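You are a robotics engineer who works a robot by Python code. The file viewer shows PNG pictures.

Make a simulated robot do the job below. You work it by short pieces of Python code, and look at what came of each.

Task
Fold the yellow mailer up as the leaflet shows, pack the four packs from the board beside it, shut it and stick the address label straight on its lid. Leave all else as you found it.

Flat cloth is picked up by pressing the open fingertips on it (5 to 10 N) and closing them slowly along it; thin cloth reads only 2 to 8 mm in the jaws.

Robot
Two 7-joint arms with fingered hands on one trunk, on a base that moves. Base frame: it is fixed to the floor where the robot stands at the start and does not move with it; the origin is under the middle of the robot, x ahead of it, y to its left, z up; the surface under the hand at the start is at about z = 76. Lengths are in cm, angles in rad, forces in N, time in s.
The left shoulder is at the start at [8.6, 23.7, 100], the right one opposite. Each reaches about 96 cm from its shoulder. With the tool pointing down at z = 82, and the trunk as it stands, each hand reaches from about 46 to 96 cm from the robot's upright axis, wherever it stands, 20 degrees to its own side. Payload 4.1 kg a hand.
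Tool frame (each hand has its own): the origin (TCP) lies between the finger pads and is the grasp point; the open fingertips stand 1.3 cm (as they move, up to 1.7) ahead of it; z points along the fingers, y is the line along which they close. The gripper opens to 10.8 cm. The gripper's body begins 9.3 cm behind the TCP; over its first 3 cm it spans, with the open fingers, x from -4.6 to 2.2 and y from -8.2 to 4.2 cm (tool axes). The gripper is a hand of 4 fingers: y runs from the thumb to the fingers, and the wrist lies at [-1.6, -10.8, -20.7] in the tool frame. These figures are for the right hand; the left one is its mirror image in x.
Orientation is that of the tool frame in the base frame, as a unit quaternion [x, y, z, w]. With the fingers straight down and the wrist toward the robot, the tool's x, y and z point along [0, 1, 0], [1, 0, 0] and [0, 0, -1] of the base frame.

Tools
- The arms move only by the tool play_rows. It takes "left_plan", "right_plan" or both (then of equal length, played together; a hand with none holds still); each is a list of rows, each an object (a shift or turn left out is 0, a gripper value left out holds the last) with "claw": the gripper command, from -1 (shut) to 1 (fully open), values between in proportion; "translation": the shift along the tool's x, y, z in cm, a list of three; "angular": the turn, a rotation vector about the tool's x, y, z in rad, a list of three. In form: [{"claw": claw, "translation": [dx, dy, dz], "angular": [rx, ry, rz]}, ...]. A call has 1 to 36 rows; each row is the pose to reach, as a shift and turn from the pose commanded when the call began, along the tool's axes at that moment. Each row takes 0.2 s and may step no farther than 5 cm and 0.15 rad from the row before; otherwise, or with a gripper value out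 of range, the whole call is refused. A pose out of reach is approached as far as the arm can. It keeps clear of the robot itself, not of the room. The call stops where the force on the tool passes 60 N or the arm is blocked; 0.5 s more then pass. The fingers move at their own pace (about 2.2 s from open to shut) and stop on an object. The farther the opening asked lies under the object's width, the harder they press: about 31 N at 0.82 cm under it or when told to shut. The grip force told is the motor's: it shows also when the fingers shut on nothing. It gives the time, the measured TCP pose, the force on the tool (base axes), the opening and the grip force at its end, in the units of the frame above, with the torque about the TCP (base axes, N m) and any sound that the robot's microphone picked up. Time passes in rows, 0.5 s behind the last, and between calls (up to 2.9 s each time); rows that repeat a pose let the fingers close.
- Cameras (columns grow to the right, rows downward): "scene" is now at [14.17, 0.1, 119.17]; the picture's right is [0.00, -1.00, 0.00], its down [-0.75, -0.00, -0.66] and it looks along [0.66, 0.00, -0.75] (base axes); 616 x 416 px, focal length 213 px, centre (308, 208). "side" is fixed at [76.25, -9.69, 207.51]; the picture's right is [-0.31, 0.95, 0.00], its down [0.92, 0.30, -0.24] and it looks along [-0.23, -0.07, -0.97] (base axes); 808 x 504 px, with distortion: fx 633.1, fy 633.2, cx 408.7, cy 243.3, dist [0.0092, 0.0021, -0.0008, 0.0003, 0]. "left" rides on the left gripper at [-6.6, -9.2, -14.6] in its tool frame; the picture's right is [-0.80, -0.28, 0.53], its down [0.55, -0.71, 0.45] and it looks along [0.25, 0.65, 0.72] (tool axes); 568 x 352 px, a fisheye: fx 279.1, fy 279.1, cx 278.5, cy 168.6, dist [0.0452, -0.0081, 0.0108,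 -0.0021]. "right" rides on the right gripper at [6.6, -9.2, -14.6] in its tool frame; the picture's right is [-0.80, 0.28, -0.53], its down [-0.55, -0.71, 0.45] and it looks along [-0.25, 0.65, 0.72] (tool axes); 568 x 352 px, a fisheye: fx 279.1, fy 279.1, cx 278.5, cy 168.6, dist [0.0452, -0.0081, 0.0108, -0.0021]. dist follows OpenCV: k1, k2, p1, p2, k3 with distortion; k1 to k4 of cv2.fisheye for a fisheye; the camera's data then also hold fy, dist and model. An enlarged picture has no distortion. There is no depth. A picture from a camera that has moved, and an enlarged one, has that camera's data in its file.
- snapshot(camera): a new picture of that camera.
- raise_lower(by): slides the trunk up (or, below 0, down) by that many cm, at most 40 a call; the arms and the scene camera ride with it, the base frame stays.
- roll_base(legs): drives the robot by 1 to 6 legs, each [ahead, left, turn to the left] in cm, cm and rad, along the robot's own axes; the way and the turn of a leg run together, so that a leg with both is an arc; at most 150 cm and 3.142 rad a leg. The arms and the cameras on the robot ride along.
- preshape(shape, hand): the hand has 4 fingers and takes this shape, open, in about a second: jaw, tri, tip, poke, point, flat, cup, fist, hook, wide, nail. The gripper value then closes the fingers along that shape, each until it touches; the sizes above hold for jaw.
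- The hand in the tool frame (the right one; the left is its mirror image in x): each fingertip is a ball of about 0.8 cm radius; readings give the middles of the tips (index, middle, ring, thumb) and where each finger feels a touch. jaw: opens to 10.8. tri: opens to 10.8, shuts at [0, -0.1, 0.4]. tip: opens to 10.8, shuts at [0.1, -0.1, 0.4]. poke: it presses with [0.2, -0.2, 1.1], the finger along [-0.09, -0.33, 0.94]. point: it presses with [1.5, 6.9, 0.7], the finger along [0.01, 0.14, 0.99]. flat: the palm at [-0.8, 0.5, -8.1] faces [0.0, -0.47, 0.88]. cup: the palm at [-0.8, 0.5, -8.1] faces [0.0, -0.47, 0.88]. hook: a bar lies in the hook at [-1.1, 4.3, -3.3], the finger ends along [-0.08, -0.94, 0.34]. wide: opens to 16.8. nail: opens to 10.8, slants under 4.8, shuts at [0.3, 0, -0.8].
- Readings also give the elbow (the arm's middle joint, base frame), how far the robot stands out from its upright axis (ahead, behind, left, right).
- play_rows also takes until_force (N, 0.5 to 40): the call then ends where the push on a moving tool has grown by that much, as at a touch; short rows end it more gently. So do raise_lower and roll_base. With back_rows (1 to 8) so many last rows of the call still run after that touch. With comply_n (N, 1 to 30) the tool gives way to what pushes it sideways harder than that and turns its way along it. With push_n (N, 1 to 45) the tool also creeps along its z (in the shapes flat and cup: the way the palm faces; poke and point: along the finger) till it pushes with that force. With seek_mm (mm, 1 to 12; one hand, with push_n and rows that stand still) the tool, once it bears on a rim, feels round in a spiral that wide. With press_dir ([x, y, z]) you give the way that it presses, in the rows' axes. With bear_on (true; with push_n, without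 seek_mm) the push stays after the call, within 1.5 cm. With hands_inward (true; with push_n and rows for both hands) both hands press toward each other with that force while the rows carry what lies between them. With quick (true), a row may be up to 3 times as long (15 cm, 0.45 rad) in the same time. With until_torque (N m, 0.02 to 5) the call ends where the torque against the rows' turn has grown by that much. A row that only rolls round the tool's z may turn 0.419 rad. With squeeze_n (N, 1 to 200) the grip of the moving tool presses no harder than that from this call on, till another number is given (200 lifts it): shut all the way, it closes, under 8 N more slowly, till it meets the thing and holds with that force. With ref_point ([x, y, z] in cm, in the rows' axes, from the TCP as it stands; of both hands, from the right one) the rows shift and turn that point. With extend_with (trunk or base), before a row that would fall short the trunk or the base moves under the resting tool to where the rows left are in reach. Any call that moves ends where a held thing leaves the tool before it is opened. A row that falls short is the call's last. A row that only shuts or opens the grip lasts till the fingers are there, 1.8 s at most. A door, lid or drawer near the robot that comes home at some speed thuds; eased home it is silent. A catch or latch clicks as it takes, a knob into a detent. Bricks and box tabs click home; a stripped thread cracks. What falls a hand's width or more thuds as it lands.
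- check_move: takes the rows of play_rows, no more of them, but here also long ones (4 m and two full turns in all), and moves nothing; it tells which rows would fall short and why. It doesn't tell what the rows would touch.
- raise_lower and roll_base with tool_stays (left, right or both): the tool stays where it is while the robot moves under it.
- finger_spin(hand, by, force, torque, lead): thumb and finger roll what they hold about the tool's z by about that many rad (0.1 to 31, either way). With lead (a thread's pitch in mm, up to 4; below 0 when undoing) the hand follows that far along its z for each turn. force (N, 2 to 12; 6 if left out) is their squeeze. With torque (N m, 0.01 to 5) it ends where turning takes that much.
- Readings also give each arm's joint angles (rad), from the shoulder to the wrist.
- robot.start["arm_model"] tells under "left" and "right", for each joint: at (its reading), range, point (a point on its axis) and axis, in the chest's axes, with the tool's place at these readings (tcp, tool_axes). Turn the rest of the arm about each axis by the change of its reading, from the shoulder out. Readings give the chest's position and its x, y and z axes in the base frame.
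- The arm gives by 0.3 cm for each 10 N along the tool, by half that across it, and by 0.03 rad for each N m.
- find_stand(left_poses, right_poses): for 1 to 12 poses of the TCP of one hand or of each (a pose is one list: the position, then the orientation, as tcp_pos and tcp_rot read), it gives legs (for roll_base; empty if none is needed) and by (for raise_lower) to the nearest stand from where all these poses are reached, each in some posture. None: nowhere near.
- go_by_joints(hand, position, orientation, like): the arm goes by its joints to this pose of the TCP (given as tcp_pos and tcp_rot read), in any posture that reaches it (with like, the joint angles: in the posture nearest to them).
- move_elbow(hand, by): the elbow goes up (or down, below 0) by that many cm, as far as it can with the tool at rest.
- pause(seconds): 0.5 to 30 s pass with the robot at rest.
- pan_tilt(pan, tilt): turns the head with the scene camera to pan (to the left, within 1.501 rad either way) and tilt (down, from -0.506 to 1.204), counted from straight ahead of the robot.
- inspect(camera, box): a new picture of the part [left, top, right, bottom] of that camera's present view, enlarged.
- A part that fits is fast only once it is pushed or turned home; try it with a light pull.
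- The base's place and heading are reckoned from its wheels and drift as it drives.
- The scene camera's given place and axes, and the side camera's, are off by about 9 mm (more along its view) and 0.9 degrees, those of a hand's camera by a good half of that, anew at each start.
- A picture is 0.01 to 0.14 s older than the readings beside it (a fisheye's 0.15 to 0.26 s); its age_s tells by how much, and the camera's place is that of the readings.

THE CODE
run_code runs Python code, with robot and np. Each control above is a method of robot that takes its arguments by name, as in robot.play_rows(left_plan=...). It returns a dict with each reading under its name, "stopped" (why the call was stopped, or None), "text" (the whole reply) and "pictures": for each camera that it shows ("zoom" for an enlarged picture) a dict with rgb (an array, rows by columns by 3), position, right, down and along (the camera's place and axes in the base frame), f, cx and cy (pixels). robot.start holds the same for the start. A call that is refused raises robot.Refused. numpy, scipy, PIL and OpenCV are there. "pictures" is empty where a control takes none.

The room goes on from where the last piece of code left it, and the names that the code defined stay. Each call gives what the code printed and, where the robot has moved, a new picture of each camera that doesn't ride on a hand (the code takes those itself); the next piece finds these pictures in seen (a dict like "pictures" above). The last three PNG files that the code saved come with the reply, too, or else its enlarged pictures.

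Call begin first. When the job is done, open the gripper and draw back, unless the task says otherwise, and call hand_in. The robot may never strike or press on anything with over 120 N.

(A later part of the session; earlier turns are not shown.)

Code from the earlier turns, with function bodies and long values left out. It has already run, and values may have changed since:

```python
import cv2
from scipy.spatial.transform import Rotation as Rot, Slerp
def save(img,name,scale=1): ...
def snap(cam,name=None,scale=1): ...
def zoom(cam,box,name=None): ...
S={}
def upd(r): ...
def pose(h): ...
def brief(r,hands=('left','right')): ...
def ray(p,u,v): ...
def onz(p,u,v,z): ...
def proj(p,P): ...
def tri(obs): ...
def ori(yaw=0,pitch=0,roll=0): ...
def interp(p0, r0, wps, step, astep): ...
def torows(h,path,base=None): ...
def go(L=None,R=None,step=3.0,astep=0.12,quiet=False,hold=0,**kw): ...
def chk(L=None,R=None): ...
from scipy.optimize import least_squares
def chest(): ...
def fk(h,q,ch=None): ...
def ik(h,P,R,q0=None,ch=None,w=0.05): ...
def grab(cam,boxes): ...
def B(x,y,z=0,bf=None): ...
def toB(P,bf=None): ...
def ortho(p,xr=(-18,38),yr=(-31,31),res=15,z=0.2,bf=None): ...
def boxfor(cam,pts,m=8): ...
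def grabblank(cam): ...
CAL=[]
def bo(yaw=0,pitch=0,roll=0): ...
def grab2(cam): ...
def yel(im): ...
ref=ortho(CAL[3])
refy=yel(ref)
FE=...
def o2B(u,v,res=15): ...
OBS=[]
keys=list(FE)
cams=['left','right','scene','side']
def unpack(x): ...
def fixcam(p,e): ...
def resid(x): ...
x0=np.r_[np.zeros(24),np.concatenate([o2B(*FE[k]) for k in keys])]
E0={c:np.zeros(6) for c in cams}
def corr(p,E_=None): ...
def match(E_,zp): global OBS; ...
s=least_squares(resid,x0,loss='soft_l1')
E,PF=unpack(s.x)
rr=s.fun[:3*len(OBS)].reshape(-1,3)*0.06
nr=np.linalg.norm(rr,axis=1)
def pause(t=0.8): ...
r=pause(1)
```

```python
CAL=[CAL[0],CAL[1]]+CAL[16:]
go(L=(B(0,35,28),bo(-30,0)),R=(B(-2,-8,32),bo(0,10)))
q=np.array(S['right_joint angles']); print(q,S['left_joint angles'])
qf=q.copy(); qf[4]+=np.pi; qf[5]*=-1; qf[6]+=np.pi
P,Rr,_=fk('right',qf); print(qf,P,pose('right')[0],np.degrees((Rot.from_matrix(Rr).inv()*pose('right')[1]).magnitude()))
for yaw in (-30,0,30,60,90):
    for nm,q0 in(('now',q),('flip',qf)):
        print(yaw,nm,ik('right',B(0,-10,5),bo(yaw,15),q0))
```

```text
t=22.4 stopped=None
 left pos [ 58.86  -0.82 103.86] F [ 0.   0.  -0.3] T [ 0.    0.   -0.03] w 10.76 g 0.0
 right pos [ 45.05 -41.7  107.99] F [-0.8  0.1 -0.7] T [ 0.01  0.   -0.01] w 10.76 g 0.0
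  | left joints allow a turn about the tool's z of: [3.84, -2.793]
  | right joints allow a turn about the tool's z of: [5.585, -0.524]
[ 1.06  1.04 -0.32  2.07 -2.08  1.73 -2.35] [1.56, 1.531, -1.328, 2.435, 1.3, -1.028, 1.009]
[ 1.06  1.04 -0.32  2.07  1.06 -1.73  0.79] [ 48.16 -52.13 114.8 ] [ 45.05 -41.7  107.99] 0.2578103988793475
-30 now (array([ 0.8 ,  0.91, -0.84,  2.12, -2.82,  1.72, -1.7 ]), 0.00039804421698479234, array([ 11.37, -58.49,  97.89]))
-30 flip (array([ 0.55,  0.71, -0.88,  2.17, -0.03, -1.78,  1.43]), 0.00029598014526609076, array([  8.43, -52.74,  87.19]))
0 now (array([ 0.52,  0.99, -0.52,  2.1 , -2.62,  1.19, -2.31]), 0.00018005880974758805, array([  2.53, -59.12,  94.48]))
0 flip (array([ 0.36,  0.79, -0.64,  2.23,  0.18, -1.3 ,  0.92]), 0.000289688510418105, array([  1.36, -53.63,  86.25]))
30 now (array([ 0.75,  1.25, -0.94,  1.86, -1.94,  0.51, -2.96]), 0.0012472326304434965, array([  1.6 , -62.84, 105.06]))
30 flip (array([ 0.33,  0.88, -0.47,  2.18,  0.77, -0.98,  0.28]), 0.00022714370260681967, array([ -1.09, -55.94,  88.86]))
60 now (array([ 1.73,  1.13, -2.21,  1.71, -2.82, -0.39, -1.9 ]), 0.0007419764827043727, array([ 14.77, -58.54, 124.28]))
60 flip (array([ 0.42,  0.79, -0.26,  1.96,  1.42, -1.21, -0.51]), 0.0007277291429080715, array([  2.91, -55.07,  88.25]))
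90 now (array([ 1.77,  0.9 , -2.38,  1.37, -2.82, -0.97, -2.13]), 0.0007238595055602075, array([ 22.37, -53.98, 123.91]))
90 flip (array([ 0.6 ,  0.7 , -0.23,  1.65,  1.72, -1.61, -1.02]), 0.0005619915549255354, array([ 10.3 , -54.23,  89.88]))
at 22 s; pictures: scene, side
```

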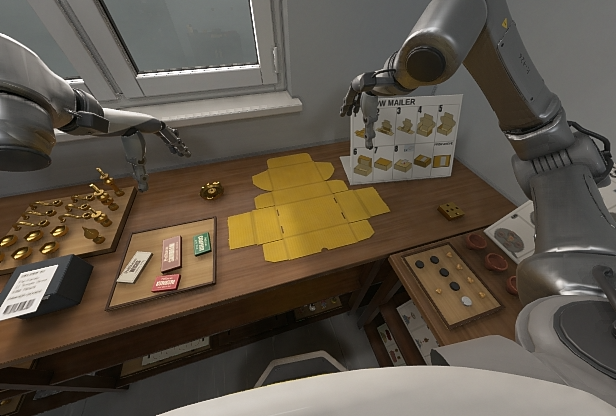

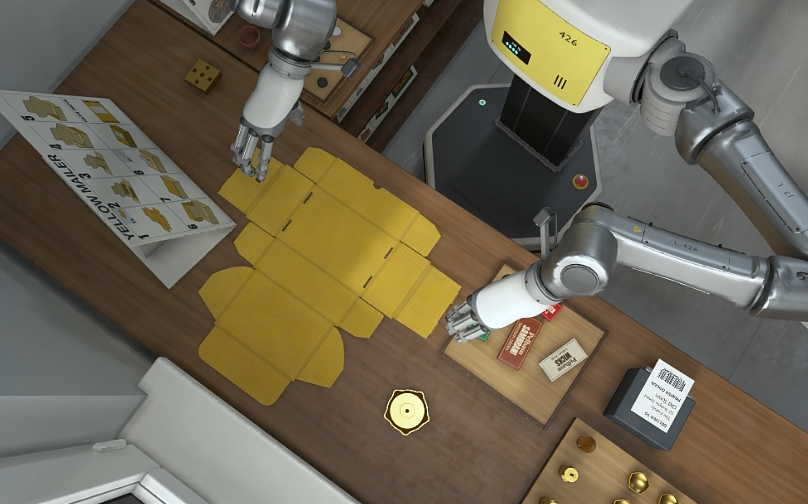

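```python
go(R=(B(0,-2,38),bo(0,15)))
qn,e,el=ik('right',B(0,-2,38),bo(0,15),qf); print(qn,e,el)
try:
    r=upd(robot.go_by_joints(hand='right',position=[float(x) for x in B(0,-2,38)],orientation=[float(x) for x in bo(0,15).as_quat()],like=[float(x) for x in qn])); brief(r)
except robot.Refused as e: print(e)
print(S['right_joint angles'],S['right_elbow'])
```

```text
t=24.1 stopped=None
 right pos [ 48.2  -36.63 114.08] F [ 0.  -0.1  0.5] T [ 0.   -0.04  0.02] w 10.76 g 0.2
  | right joints allow a turn about the tool's z of: [5.585, -0.698]
[ 1.21  0.83 -0.51  2.32  0.9  -1.94  1.16] 0.00011394048089580282 [ 20.97 -56.27 108.49]
t=29.8 stopped=None
 left pos [ 58.89  -0.77 103.87] F [-0.3  0.1  0. ] T [ 0.01 -0.02 -0.01] w 10.76 g 0.1
 right pos [ 48.43 -36.42 113.96] F [ 0.3  0.5 -0.9] T [ 0.01  0.01 -0.02] w 10.76 g 0.0
[1.381, 1.079, -0.773, 2.356, 1.038, -1.679, 1.332] [15.7, -59.48, 116.85]
at 30 s; pictures: scene, side
```

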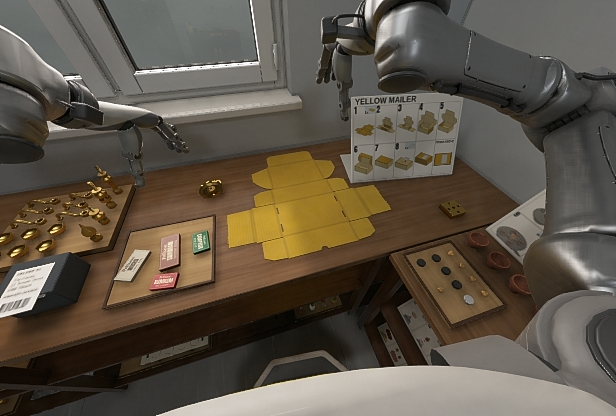

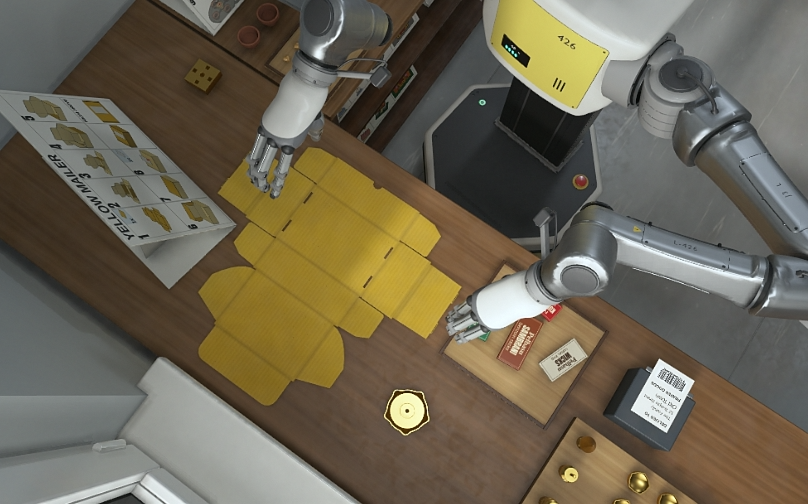

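```python
def grab2(cam):
    grab(cam,[boxfor(cam,[B(x,y) for x,y in[(-9,-14),(-9,16),(15,18),(15,-14)]])])
    p=snap(cam); p['cam']=cam; p['tool']=pose(cam); CAL.append(p)
seqs=[((B(-3,18,20),bo(0,0)),(B(-3,-14,24),bo(0,0))),
      ((B(8,18,18),bo(-60,0)),(B(-1,-12,18),bo(50,0))),
      ((B(3,16,28),bo(-20,-15)),(B(0,-12,30),bo(25,-12))),
      ((B(6,26,24),bo(-35,10)),(B(-2,-13,12),bo(20,12))),]
for l,r_ in seqs:
    c=robot.check_move(left_plan=torows('left',[(l[0],l[1],None)]),right_plan=torows('right',[(r_[0],r_[1],None)]))
    if 'every row is in reach' not in c['text']: print(c['text']); continue
    go(L=l,R=r_,quiet=True); pause(1.0); print(S['left_elbow'],S['right_elbow'])
    grab2('left');grab2('right')
print(len(CAL))
oldref=yel(ref)
def align(a,b,mask):
    Hm=np.eye(3,dtype=np.float32)
    for sg in (12,5,2):
        _,Hm=cv2.findTransformECC(cv2.GaussianBlur(a,(0,0),sg),cv2.GaussianBlur(b,(0,0),sg),Hm,cv2.MOTION_HOMOGRAPHY,(3,60,1e-6),mask,1)
    return Hm
def match(E_,zp):
    global OBS
    old=oldref; OBS=[]
    for i,p in enumerate(CAL):
        q=corr(p,E_); o=ortho(q,z=zp); oy=yel(o)
        f=o.astype(float); grey=(f[...,0]-f[...,2])<0.22*f[...,0]
        valid=(o.sum(2)>10)&~cv2.morphologyEx((grey|(f[...,0]<70)).astype(np.uint8),cv2.MORPH_OPEN,np.ones((9,9))).astype(bool)
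        valid=cv2.erode(valid.astype(np.uint8),np.ones((15,15)))
        try: Hm=align(old,oy,valid)
        except Exception as e: print('fail',i); continue
        n=0
        for k,(u,v) in FE.items():
            hw=26 if k.startswith('s') and len(k)==3 else 16
            if v-hw<0: continue
            w=Hm@np.array([u,v,1]); uu,vv=int(round(w[0]/w[2])),int(round(w[1]/w[2])); m=6
            x0,y0=uu-hw-m,vv-hw-m
            if x0<0 or y0<0 or uu+hw+m+1>oy.shape[1] or vv+hw+m+1>oy.shape[0]: continue
            if valid[y0+m:vv+hw+1,x0+m:uu+hw+1].mean()<0.98: continue
            c=cv2.matchTemplate(oy[y0:vv+hw+m+1,x0:uu+hw+m+1],old[v-hw:v+hw+1,u-hw:u+hw+1],cv2.TM_CCOEFF_NORMED); _,mx,_,(a,b)=cv2.minMaxLoc(c)
            if mx<(0.6 if hw==26 else 0.9) or a in(0,c.shape[1]-1) or b in(0,c.shape[0]-1): continue
            da=0.5*(c[b,a-1]-c[b,a+1])/(c[b,a-1]-2*c[b,a]+c[b,a+1]); db=0.5*(c[b-1,a]-c[b+1,a])/(c[b-1,a]-2*c[b,a]+c[b+1,a])
            P=B(38-(y0+b+hw+db)/15,31-(x0+a+hw+da)/15,zp); d=P-q['position']; Rc=np.array([q['right'],q['down'],q['along']])
            OBS.append((i,k,Rc@d/np.linalg.norm(d))); n+=1
        print(i,p['cam'],n,end='; ')
E=E0
for it in range(2):
    match(E,0.3)
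    s=least_squares(resid,x0,loss='soft_l1')
    E,PF=unpack(s.x); print(); print({c:(E[c][:3],np.degrees(E[c][3:])) for c in cams})
    rr=s.fun[:3*len(OBS)].reshape(-1,3)*0.06; nr=np.linalg.norm(rr,axis=1); print('rms',np.median(nr),np.percentile(nr,90))
print([round(float(np.median([n for n,o in zip(nr,OBS) if o[0]==i])),2) for i in range(len(CAL))])
for k,P in zip(keys,PF): print(k,toB(P),sum(o[1]==k for o in OBS))
save(np.hstack([ortho(corr(CAL[0]),res=10),ortho(corr(CAL[1]),res=10),ortho(corr(CAL[-1]),res=10)]),'o1.png')
```

```text
[55.21, 19.28, 121.08] [2.93, -63.37, 112.08]
[54.97, 25.22, 119.76] [3.97, -63.25, 108.84]
[52.94, 18.78, 128.76] [10.06, -61.5, 116.11]
[51.02, 35.09, 122.08] [-2.77, -62.95, 103.14]
22
0 side 11; 1 scene 16; 2 left 15; 3 left 8; 4 right 13; 5 right 11; 6 left 11; 7 left 16; 8 right 10; 9 right 8; 10 left 8; 11 left 12; 12 right 4; 13 right 10; 14 left 10; 15 left 18; 16 right 9; 17 right 16; 18 left 11; 19 left 14; 20 right 10; 21 right 7; 
{'left': (array([-0.17,  0.08, -0.67]), array([-0.43, -0.09, -0.23])), 'right': (array([ 0.11, -0.25,  0.24]), array([-0.22,  0.15,  0.43])), 'scene': (array([ 0.42, -0.06, -2.01]), array([0.56, 0.87, 0.57])), 'side': (array([ 0.24,  0.75, -0.5 ]), array([-0.19,  0.34, -0.22]))}
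rms 0.08175473098712031 0.17645312850905942
0 side 12; 1 scene 16; 2 left 17; 3 left 9; 4 right 13; 5 right 11; 6 left 10; 7 left 16; 8 right 10; 9 right 8; 10 left 8; 11 left 13; 12 right 3; 13 right 11; 14 left 11; 15 left 18; 16 right 9; 17 right 16; 18 left 11; 19 left 14; 20 right 9; 21 right 7; 
{'left': (array([-0.18,  0.05, -0.7 ]), array([-0.47, -0.08, -0.19])), 'right': (array([ 0.11, -0.22,  0.24]), array([-0.22,  0.16,  0.47])), 'scene': (array([ 0.27, -0.17, -2.12]), array([0.47, 0.97, 0.58])), 'side': (array([ 0.25,  0.75, -0.62]), array([-0.19,  0.34, -0.22]))}
rms 0.07936469362111662 0.16908470633493927
[0.03, 0.03, 0.1, 0.11, 0.06, 0.05, 0.11, 0.07, 0.1, 0.04, 0.11, 0.11, 0.16, 0.09, 0.06, 0.15, 0.05, 0.11, 0.17, 0.12, 0.04, 0.05]
sLb [ 4.66 12.35  0.32] 13
sLf [-2.87 12.42  0.27] 21
sRb [ 4.54 -9.01  0.4 ] 12
sRf [-3.02 -8.96  0.44] 20
notch [-13.56   1.75   0.32] 11
inLb [ 7.46 28.99  0.32] 8
inLf [-5.74 28.97  0.42] 4
inRb [  0.65 -27.33   0.3 ] 0
inRf [ -5.76 -25.62   0.84] 2
eLf [-12.4   19.43   0.33] 10
eRf [-12.37 -16.1    0.41] 8
eLb [14.22 19.44  0.2 ] 17
eRb [ 13.99 -16.09   0.36] 10
wL [26.56 18.66  0.29] 9
wR [ 26.44 -15.4    0.47] 11
lidL [29.5  11.62  0.23] 10
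lidR [29.25 -8.52  0.31] 11
tkL [36.18 10.63  0.4 ] 9
tkR [35.37 -7.46  0.86] 4
sideLf [-6.38 20.8   0.28] 15
sideRf [ -6.51 -17.51   0.36] 16
sideLb [ 8.16 20.79  0.2 ] 18
sideRb [  7.98 -17.48   0.33] 13
at 43 s; pictures: scene, side, o1.png
```

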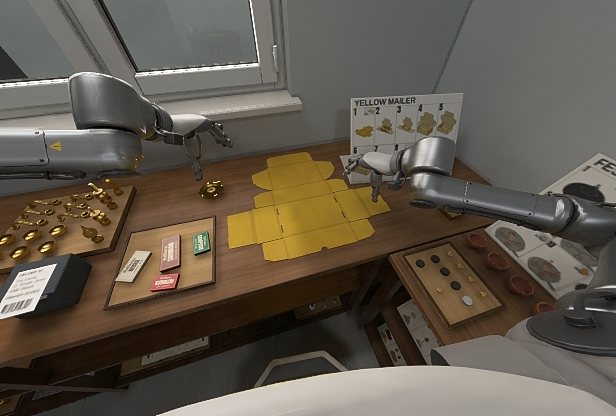

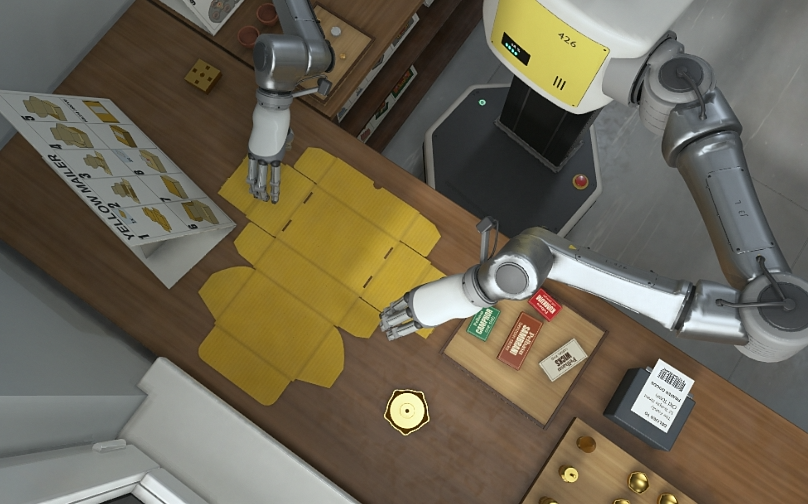

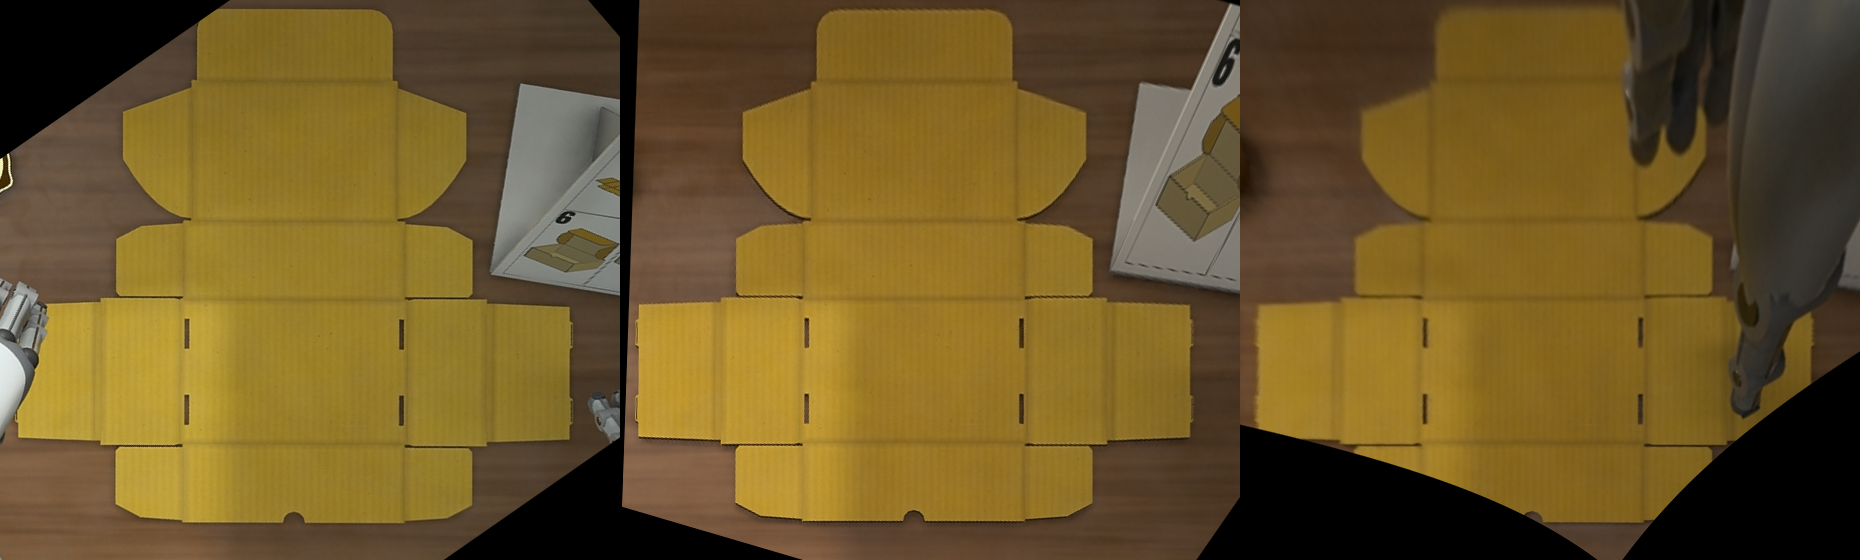

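```python
BF={'o':B(0.83,1.70)[:2],'yaw':-16.87}; print(BF)
_snap,_zoom=snap,zoom
def snap(cam,name=None,scale=1):
    p=robot.snapshot(camera=cam)['pictures'][cam]; p['cam']=cam
    if name: save(p,name,scale)
    return corr(p)
def zoom(cam,box,name=None,scale=1):
    p=robot.inspect(camera=cam,box=[int(b) for b in box])['pictures']['zoom']; p['cam']=cam
    if name: save(p,name,scale)
    return corr(p)
def look(cam,P,rad,name=None,scale=1):
    p=snap(cam); H,W=p['rgb'].shape[:2]; P=np.array(P,float)
    d=P-p['position']; d/=np.linalg.norm(d); a=np.cross(d,p['down']); a/=np.linalg.norm(a); b=np.cross(d,a)
    uv=proj(p,[P+a*rad,P-a*rad,P+b*rad*H/W,P-b*rad*H/W])
    box=[max(0,uv[:,0].min()),max(0,uv[:,1].min()),min(W,uv[:,0].max()),min(H,uv[:,1].max())]
    return zoom(cam,box,name,scale)
def gridimg(p,xr,yr,res,z=0.2,step=2,bf=None):
    o=np.ascontiguousarray(ortho(p,xr,yr,res,z,bf))
    for x in range(int(np.ceil(xr[0]/step))*step,int(xr[1])+1,step):
        v=int(round((xr[1]-x)*res)); cv2.line(o,(0,v),(12,v),(255,255,255),1); cv2.putText(o,str(x),(14,v+4),0,0.4,(255,255,255),1)
        for y in range(int(np.ceil(yr[0]/step))*step,int(yr[1])+1,step):
            cv2.circle(o,(int(round((yr[1]-y)*res)),v),1,(0,0,255),-1)
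    for y in range(int(np.ceil(yr[0]/step))*step,int(yr[1])+1,step):
        u=int(round((yr[1]-y)*res)); cv2.line(o,(u,0),(u,12),(255,255,255),1); cv2.putText(o,str(y),(u-8,24),0,0.4,(255,255,255),1)
    return o
go(L=(B(2,34,22),bo(-40,0)),R=(B(-4,-16,22),bo(20,10)),quiet=True)
r=upd(robot.preshape(shape='nail',hand='left')); brief(r)
go(L=(None,None,-0.2),hold=1); pause()
print(S['left_fingertips'],S['left_width'])
save(gridimg(look('side',B(0,12),27),(-22,16),(-2,34),30),'o1.png')
save(gridimg(look('side',B(21,4),25),(6,38),(-20,20),28),'o2.png')
look('scene',pose('left')[0]+[0,0,5],14,'z1.png',2);
```

```text
{'o': array([ 50.28, -33.11]), 'yaw': -16.87}
t=45.2 stopped=None
 left pos [61.94 -1.1  98.14] F [-0.3 -0.6 -0.3] T [ 0.   -0.01  0.  ] w 10.05 g 0.0
 right pos [ 41.9 -47.2  98.1] F [ 0.3 -0.5 -0.8] T [-0.01  0.04  0.02] w 10.76 g 0.2
t=47.3 stopped=None
 left pos [61.96 -1.11 98.15] F [-0.3  0.7 -0.7] T [-0.02 -0.01  0.  ] w 4.36 g 0.1
  | left_mean force: [0.02, -0.02, 0.15]
  | right_mean force: [-0.19, -0.17, 0.11]
  | left joints allow a turn about the tool's z of: [3.665, -2.269]
[[-0.08, 2.88, -0.77], [1.0, -0.34, -5.1], [2.71, -0.75, -5.92], [0.16, -2.97, -0.91]] 4.36
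at 48 s; pictures: scene, side, o1.png, o2.png, z1.png
```

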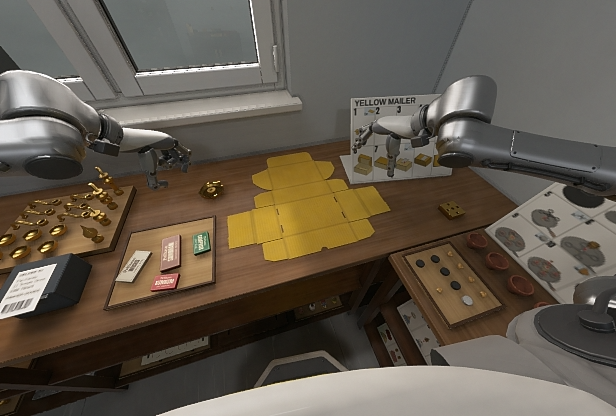

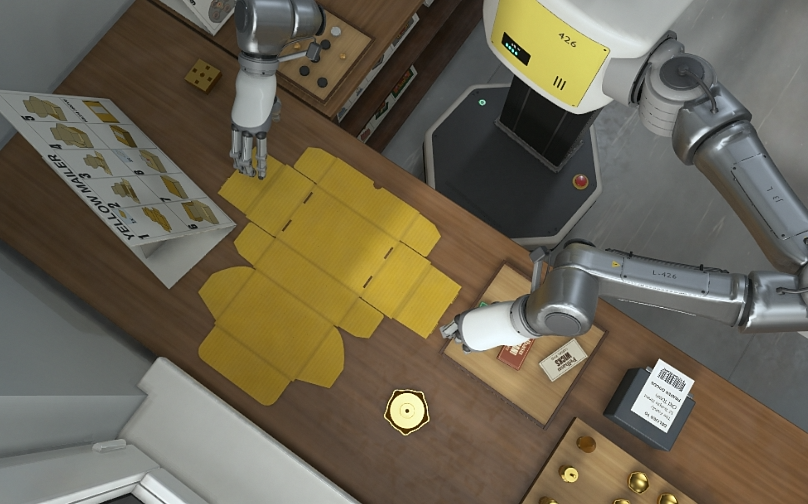

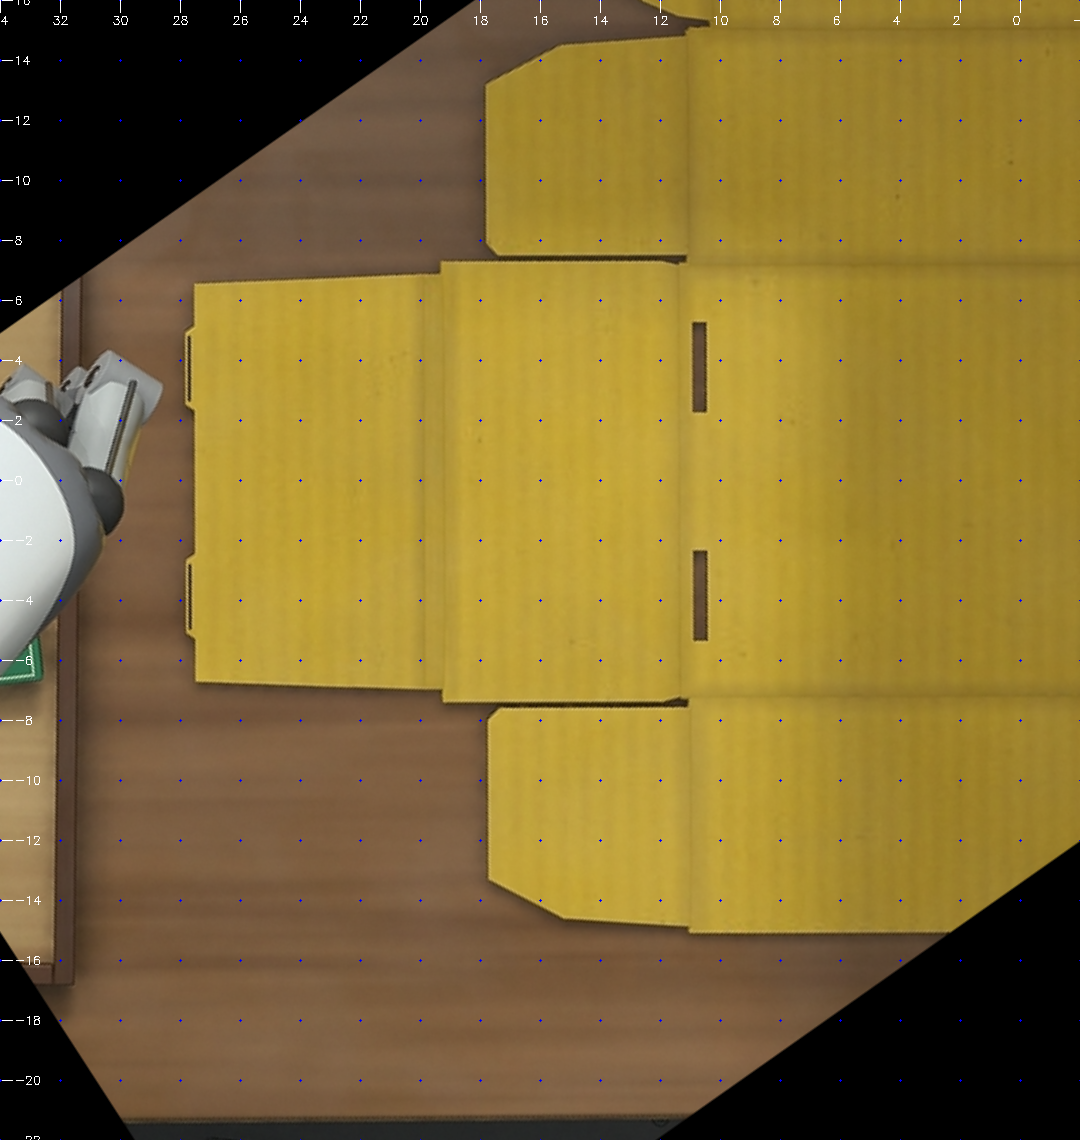

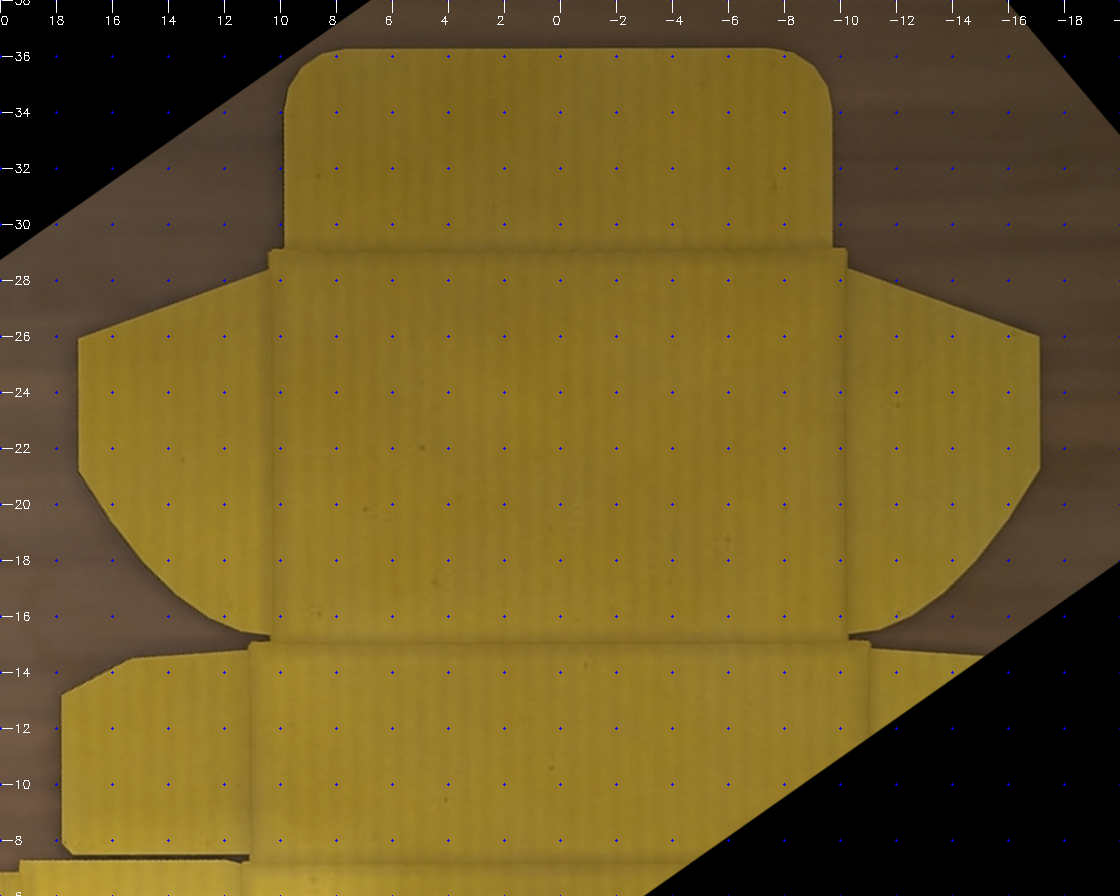

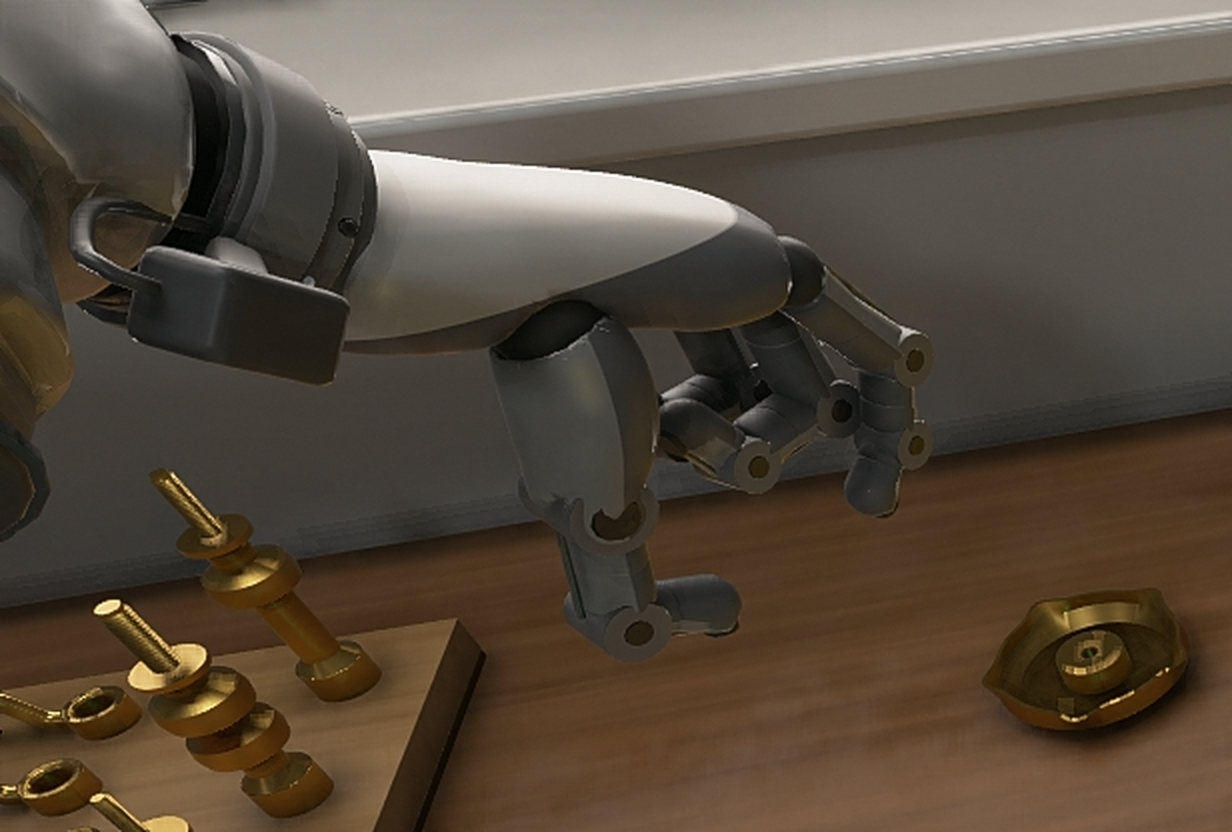

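```python
sc=snap('scene'); Pp=B(6,16,32); d=Pp-sc['position']; d/=np.linalg.norm(d)
x=d; y=np.cross(np.array([0,0,-1.]),x); y/=np.linalg.norm(y); z=np.cross(x,y)
Rv=Rot.from_matrix(np.array([x,y,z]).T); print(Rv.as_matrix())
c=chk(L=(Pp,Rv))
def handview(p,h,res=36):
    P,R=pose(h); ys=np.arange(-16,14,1/res); zs=np.arange(-20,4,1/res); Y,Z=np.meshgrid(ys,zs)
    uv=proj(p,P+R.apply(np.stack([0*Y,Y,Z],-1).reshape(-1,3))).reshape(Y.shape+(2,)).astype(np.float32)
    o=np.ascontiguousarray(cv2.remap(p['rgb'],uv[...,0],uv[...,1],cv2.INTER_CUBIC))
    o=np.clip(255*(o/255.)**0.7,0,255).astype(np.uint8)
    for a in range(-16,14,2):
        cv2.putText(o,str(a),(int((a+16)*res)-6,14),0,0.4,(255,255,0),1)
        for b in range(-20,4,2): cv2.circle(o,(int((a+16)*res),int((b+20)*res)),1 if (a or b) else 3,(255,0,0),-1)
    for b in range(-20,4,2): cv2.putText(o,str(b),(2,int((b+20)*res)+4),0,0.4,(255,255,0),1)
    return o
if 'every row' in c['text']:
    go(L=(Pp,Rv)); pause()
    def hv(res=24):
        P,R=pose('left'); return handview(look('scene',P+R.apply([0,-1,-7]),19),'left',res)
    ims=[hv()]; print(S['left_fingertips'])
    P,R=pose('left'); look('scene',P+R.apply([0,0,-1.5]),6,'z1.png',2)
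    go(L=(None,None,-1),quiet=True); pause(); ims.append(hv()); print(S['left_fingertips'])
    go(L=(None,None,1),quiet=True); pause(); ims.append(hv()); print(S['left_fingertips'])
    upd(robot.preshape(shape='poke',hand='left')); pause(); ims.append(hv()); print(S['left_fingertips'])
    save(np.vstack([np.hstack(ims[:2]),np.hstack(ims[2:])]),'o1.png')
```

```text
[[ 0.87 -0.26 -0.42]
 [-0.23 -0.97  0.11]
 [-0.43 -0.   -0.9 ]]
every row is in reach
left fingertips at the last pose, as now bent (base frame): [[60.2, -22.4, 108.8], [63.8, -19.9, 112.2], [65.8, -20.1, 112.3], [62.0, -16.7, 108.8]]
t=51.0 stopped=None
 left pos [ 60.96 -19.6  108.09] F [ 0.1 -0.4  0.8] T [-0.01  0.01  0.01] w 4.36 g 0.0
  | left joints allow a turn about the tool's z of: [0.698, -2.967]
[[-0.08, 2.88, -0.77], [1.0, -0.34, -5.1], [2.71, -0.75, -5.92], [0.16, -2.97, -0.91]]
[[-0.43, 0.52, -0.96], [0.92, -0.45, -6.06], [2.69, -0.59, -6.87], [-0.29, -0.49, -1.01]]
[[0.01, 6.18, 0.31], [0.92, -0.41, -5.09], [2.69, -0.85, -6.03], [0.74, -6.09, 0.21]]
[[-0.26, 0.08, 0.29], [0.88, -0.42, -5.13], [2.68, -0.75, -5.97], [-0.55, -0.33, -4.49]]
at 63 s; pictures: scene, side, z1.png, o1.png
```

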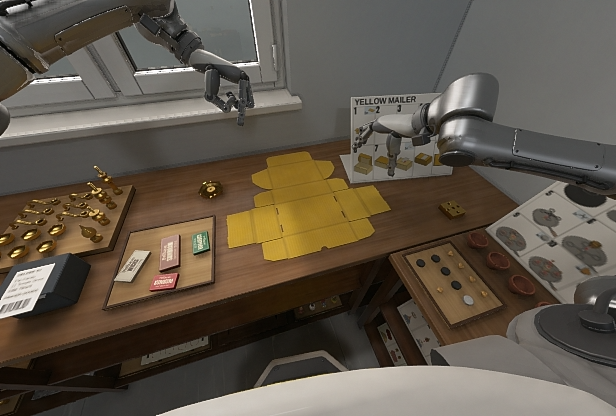

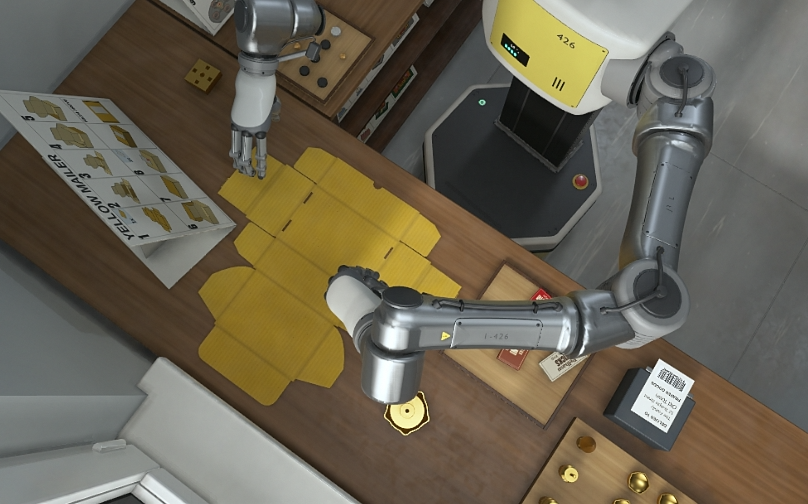

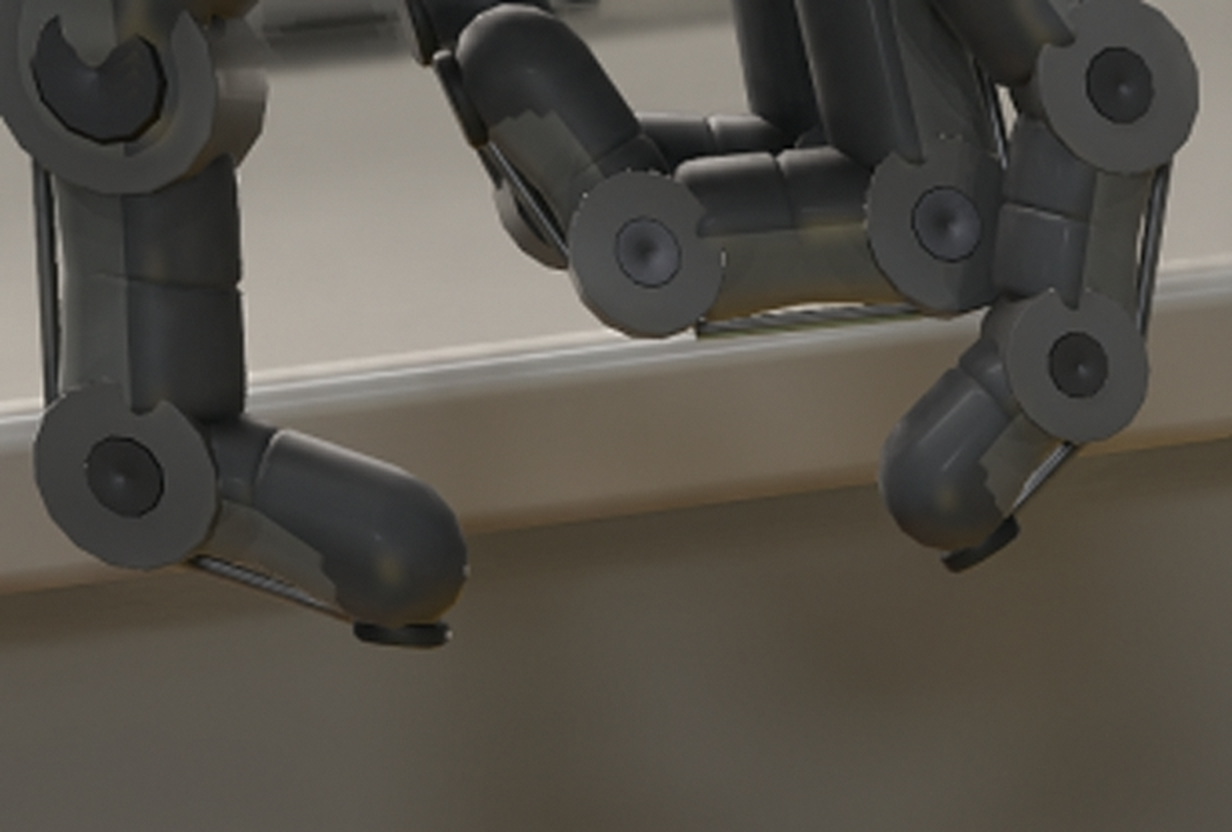

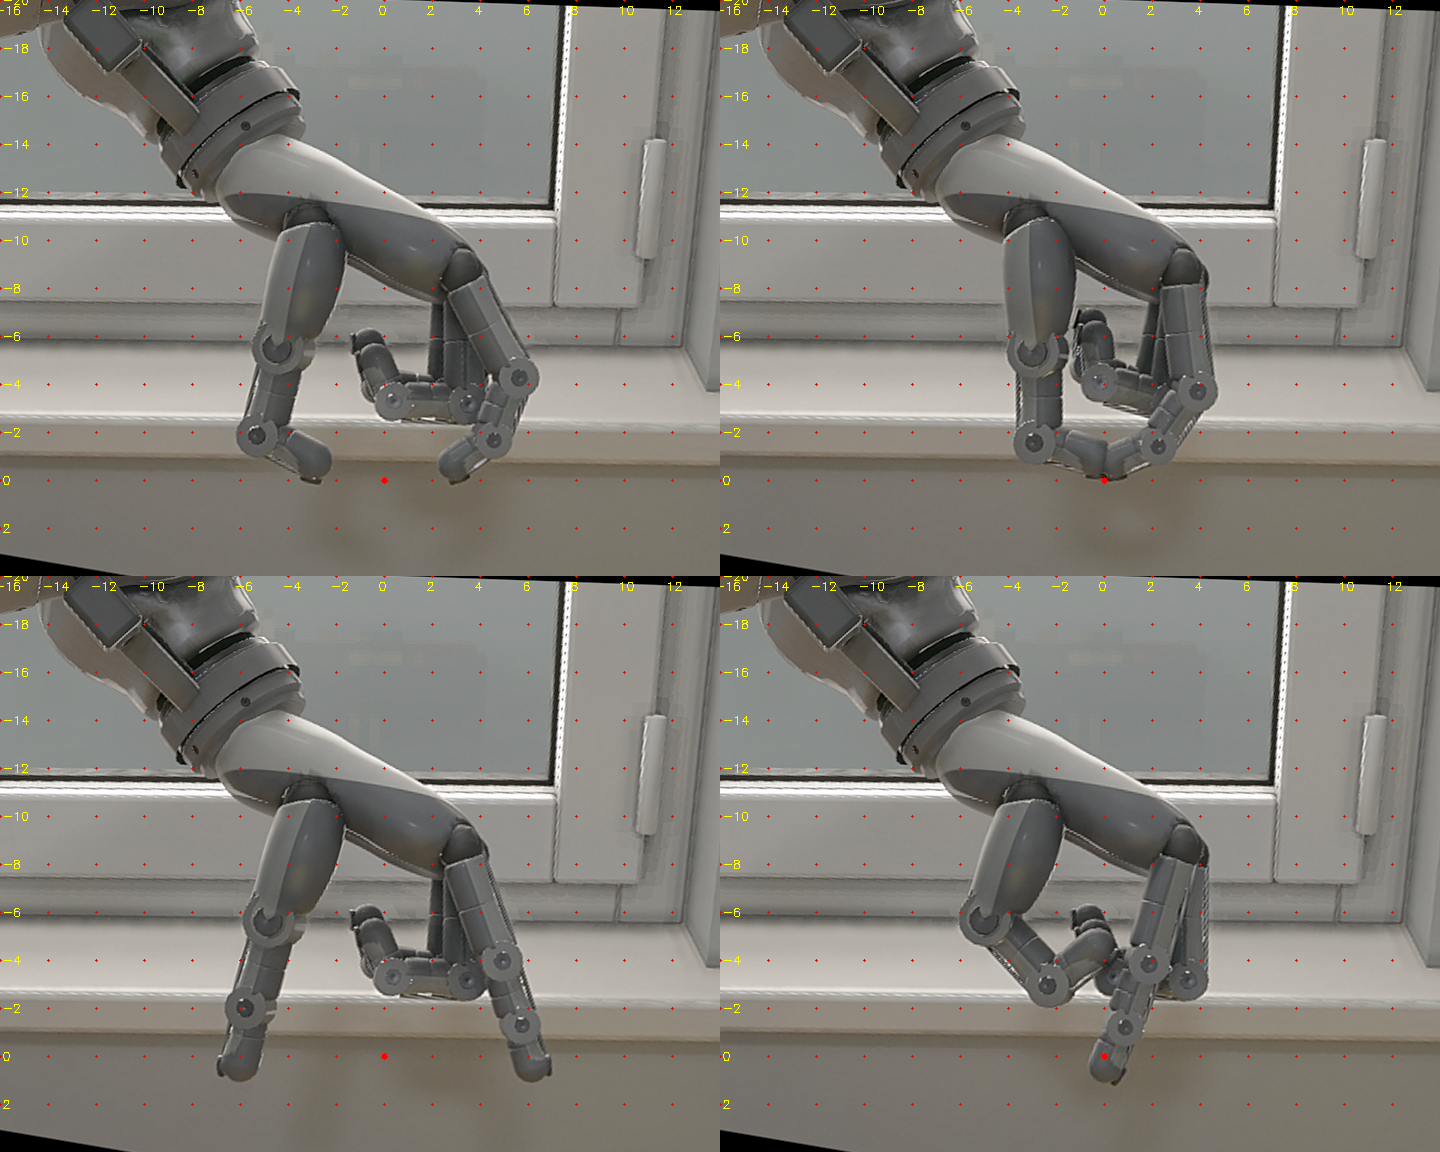

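```python
ims=[]
for sh,cl in(('point',None),('flat',None),('hook',None),('wide',None),('jaw',None),('jaw',-0.4),('jaw',-1),('tip',-1)):
    if S['left_shape']!=sh: upd(robot.preshape(shape=sh,hand='left'))
    if cl is not None: go(L=(None,None,cl),quiet=True)
    pause(); ims.append(hv(16)); print(sh,cl,S['left_fingertips'],S['left_width'])
save(np.vstack([np.hstack(ims[:4]),np.hstack(ims[4:])]),'o1.png')
```

```text
point None [[-1.53, 6.75, 0.01], [0.98, -0.76, -5.8], [2.72, -1.1, -6.69], [-1.07, 3.39, -2.91]] 0.0
flat None [[-1.25, 10.37, -2.68], [1.16, 11.28, -1.64], [3.58, 10.55, -2.67], [-1.42, 5.37, -3.01]] 10.35
hook None [[-0.88, 5.06, -1.29], [1.11, 3.91, -1.14], [3.0, 3.32, -1.61], [-1.2, 4.37, -2.04]] 3.97
wide None [[-0.82, 9.1, -1.95], [0.99, 9.2, -1.93], [2.81, 9.16, -2.31], [0.97, -8.88, -1.59]] 16.49
jaw None [[-0.74, 6.16, 0.42], [1.04, 6.15, 0.36], [2.84, 6.28, 0.01], [0.62, -6.09, 0.16]] 10.7
jaw -0.4 [[-0.88, 2.39, 0.29], [1.08, 2.4, 0.38], [2.82, 2.49, 0.06], [0.14, -2.5, 0.26]] 3.2
jaw -1 [[-1.03, 0.85, 0.47], [1.0, -0.48, -0.11], [2.83, 0.37, 0.05], [-0.26, 0.37, -0.03]] 0.02
tip -1 [[-0.55, 0.22, 0.33], [0.97, -0.48, -5.69], [2.76, -0.67, -6.56], [-0.11, -0.73, 0.23]] 0.0
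at 84 s; pictures: scene, side, o1.png
```

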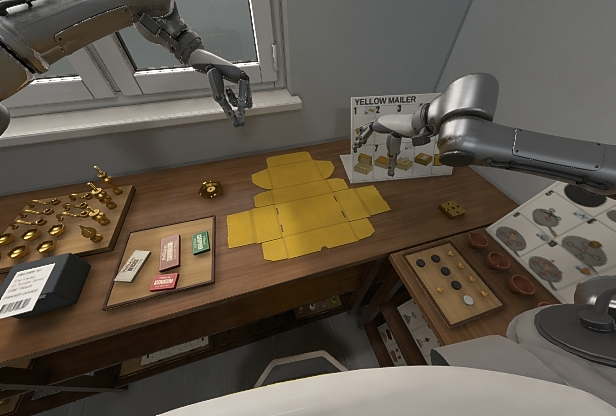

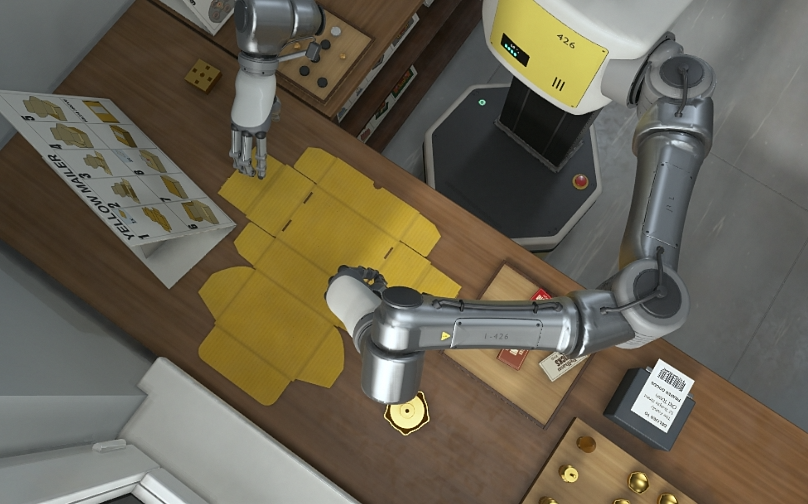

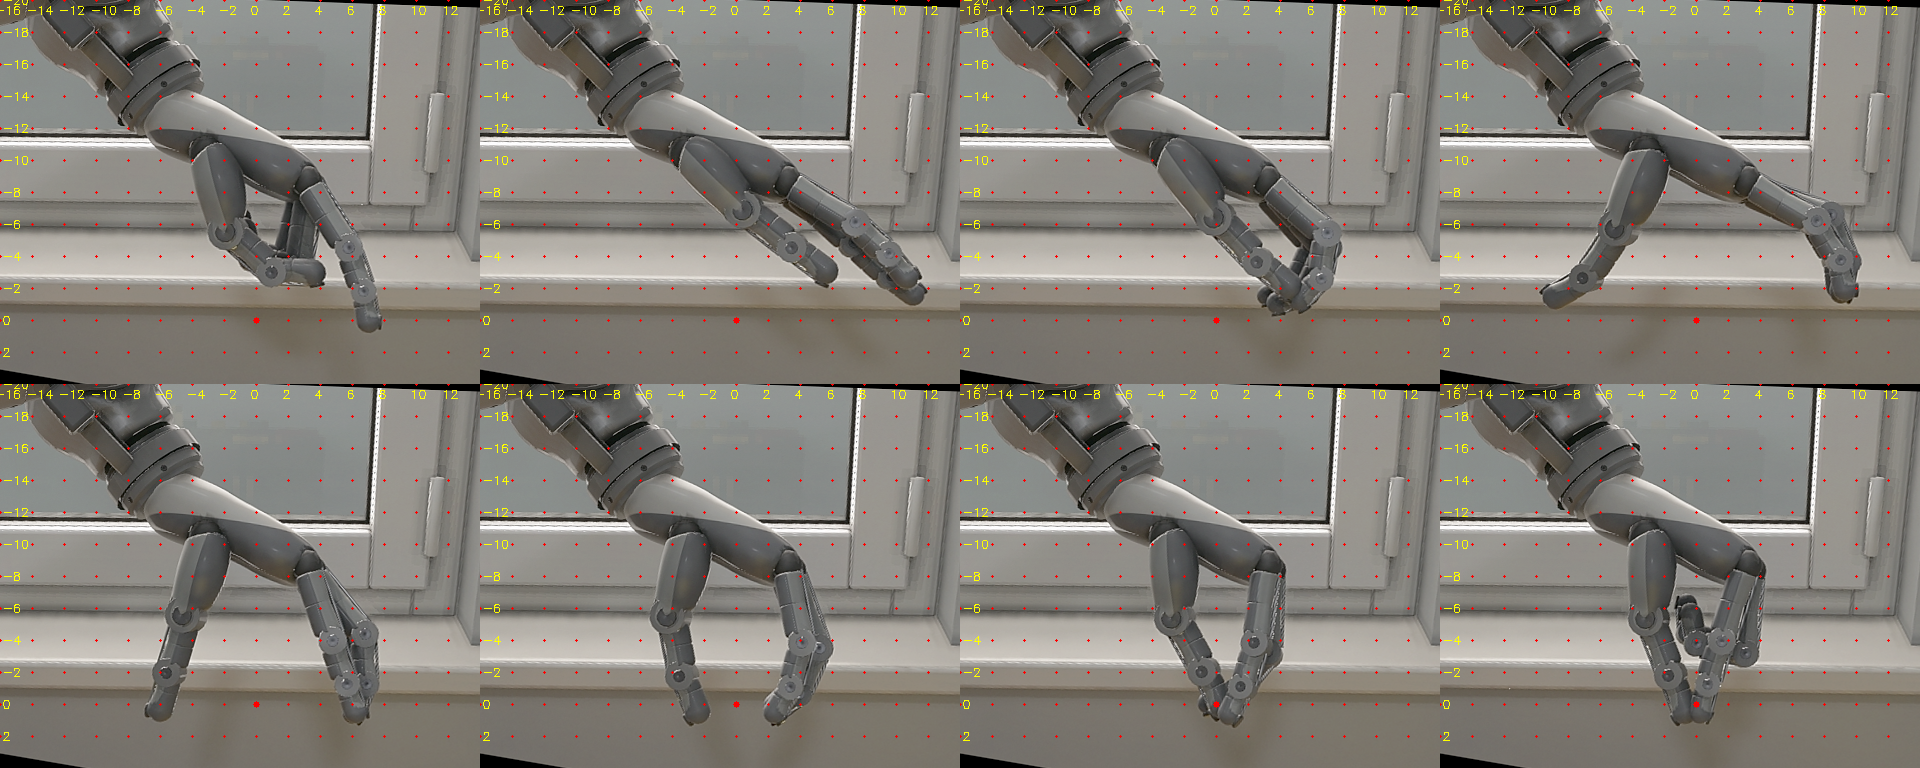

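```python
upd(robot.preshape(shape='nail',hand='left'))
ims=[]
def hv2():
    P,R=pose('left'); p=look('scene',P+R.apply([0,0,-2]),8); res=50
    ys=np.arange(-8,8,1/res); zs=np.arange(-7,2,1/res); Y,Z=np.meshgrid(ys,zs)
    uv=proj(p,P+R.apply(np.stack([0*Y,Y,Z],-1).reshape(-1,3))).reshape(Y.shape+(2,)).astype(np.float32)
    o=np.ascontiguousarray(cv2.remap(p['rgb'],uv[...,0],uv[...,1],cv2.INTER_CUBIC)); o=np.clip(255*(o/255.)**0.6,0,255).astype(np.uint8)
    for a in range(-8,8):
        for b in range(-7,2): cv2.circle(o,(int((a+8)*res),int((b+7)*res)),1 if (a or b) else 3,(255,0,0),-1)
    return o
for cl in (0.4,0.2,0.05,-0.1):
    go(L=(None,None,cl),quiet=True); pause(); ims.append(hv2()); print(cl,S['left_fingertips'],S['left_width'])
save(np.vstack([np.hstack(ims[:2]),np.hstack(ims[2:])]),'o1.png')
```

```text
0.4 [[-0.07, 4.47, 0.46], [0.87, -0.43, -5.13], [2.65, -0.8, -5.94], [0.51, -4.48, 0.26]] 7.72
0.2 [[-0.01, 4.01, 0.12], [0.95, -0.44, -5.04], [2.71, -0.79, -6.05], [0.37, -4.05, -0.11]] 6.44
0.05 [[-0.05, 3.66, -0.31], [0.91, -0.41, -5.15], [2.68, -0.83, -5.92], [0.24, -3.65, -0.47]] 5.55
-0.1 [[-0.03, 3.24, -0.72], [0.91, -0.41, -5.15], [2.68, -0.83, -5.92], [0.25, -3.2, -0.78]] 4.87
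at 95 s; pictures: scene, side, o1.png
```

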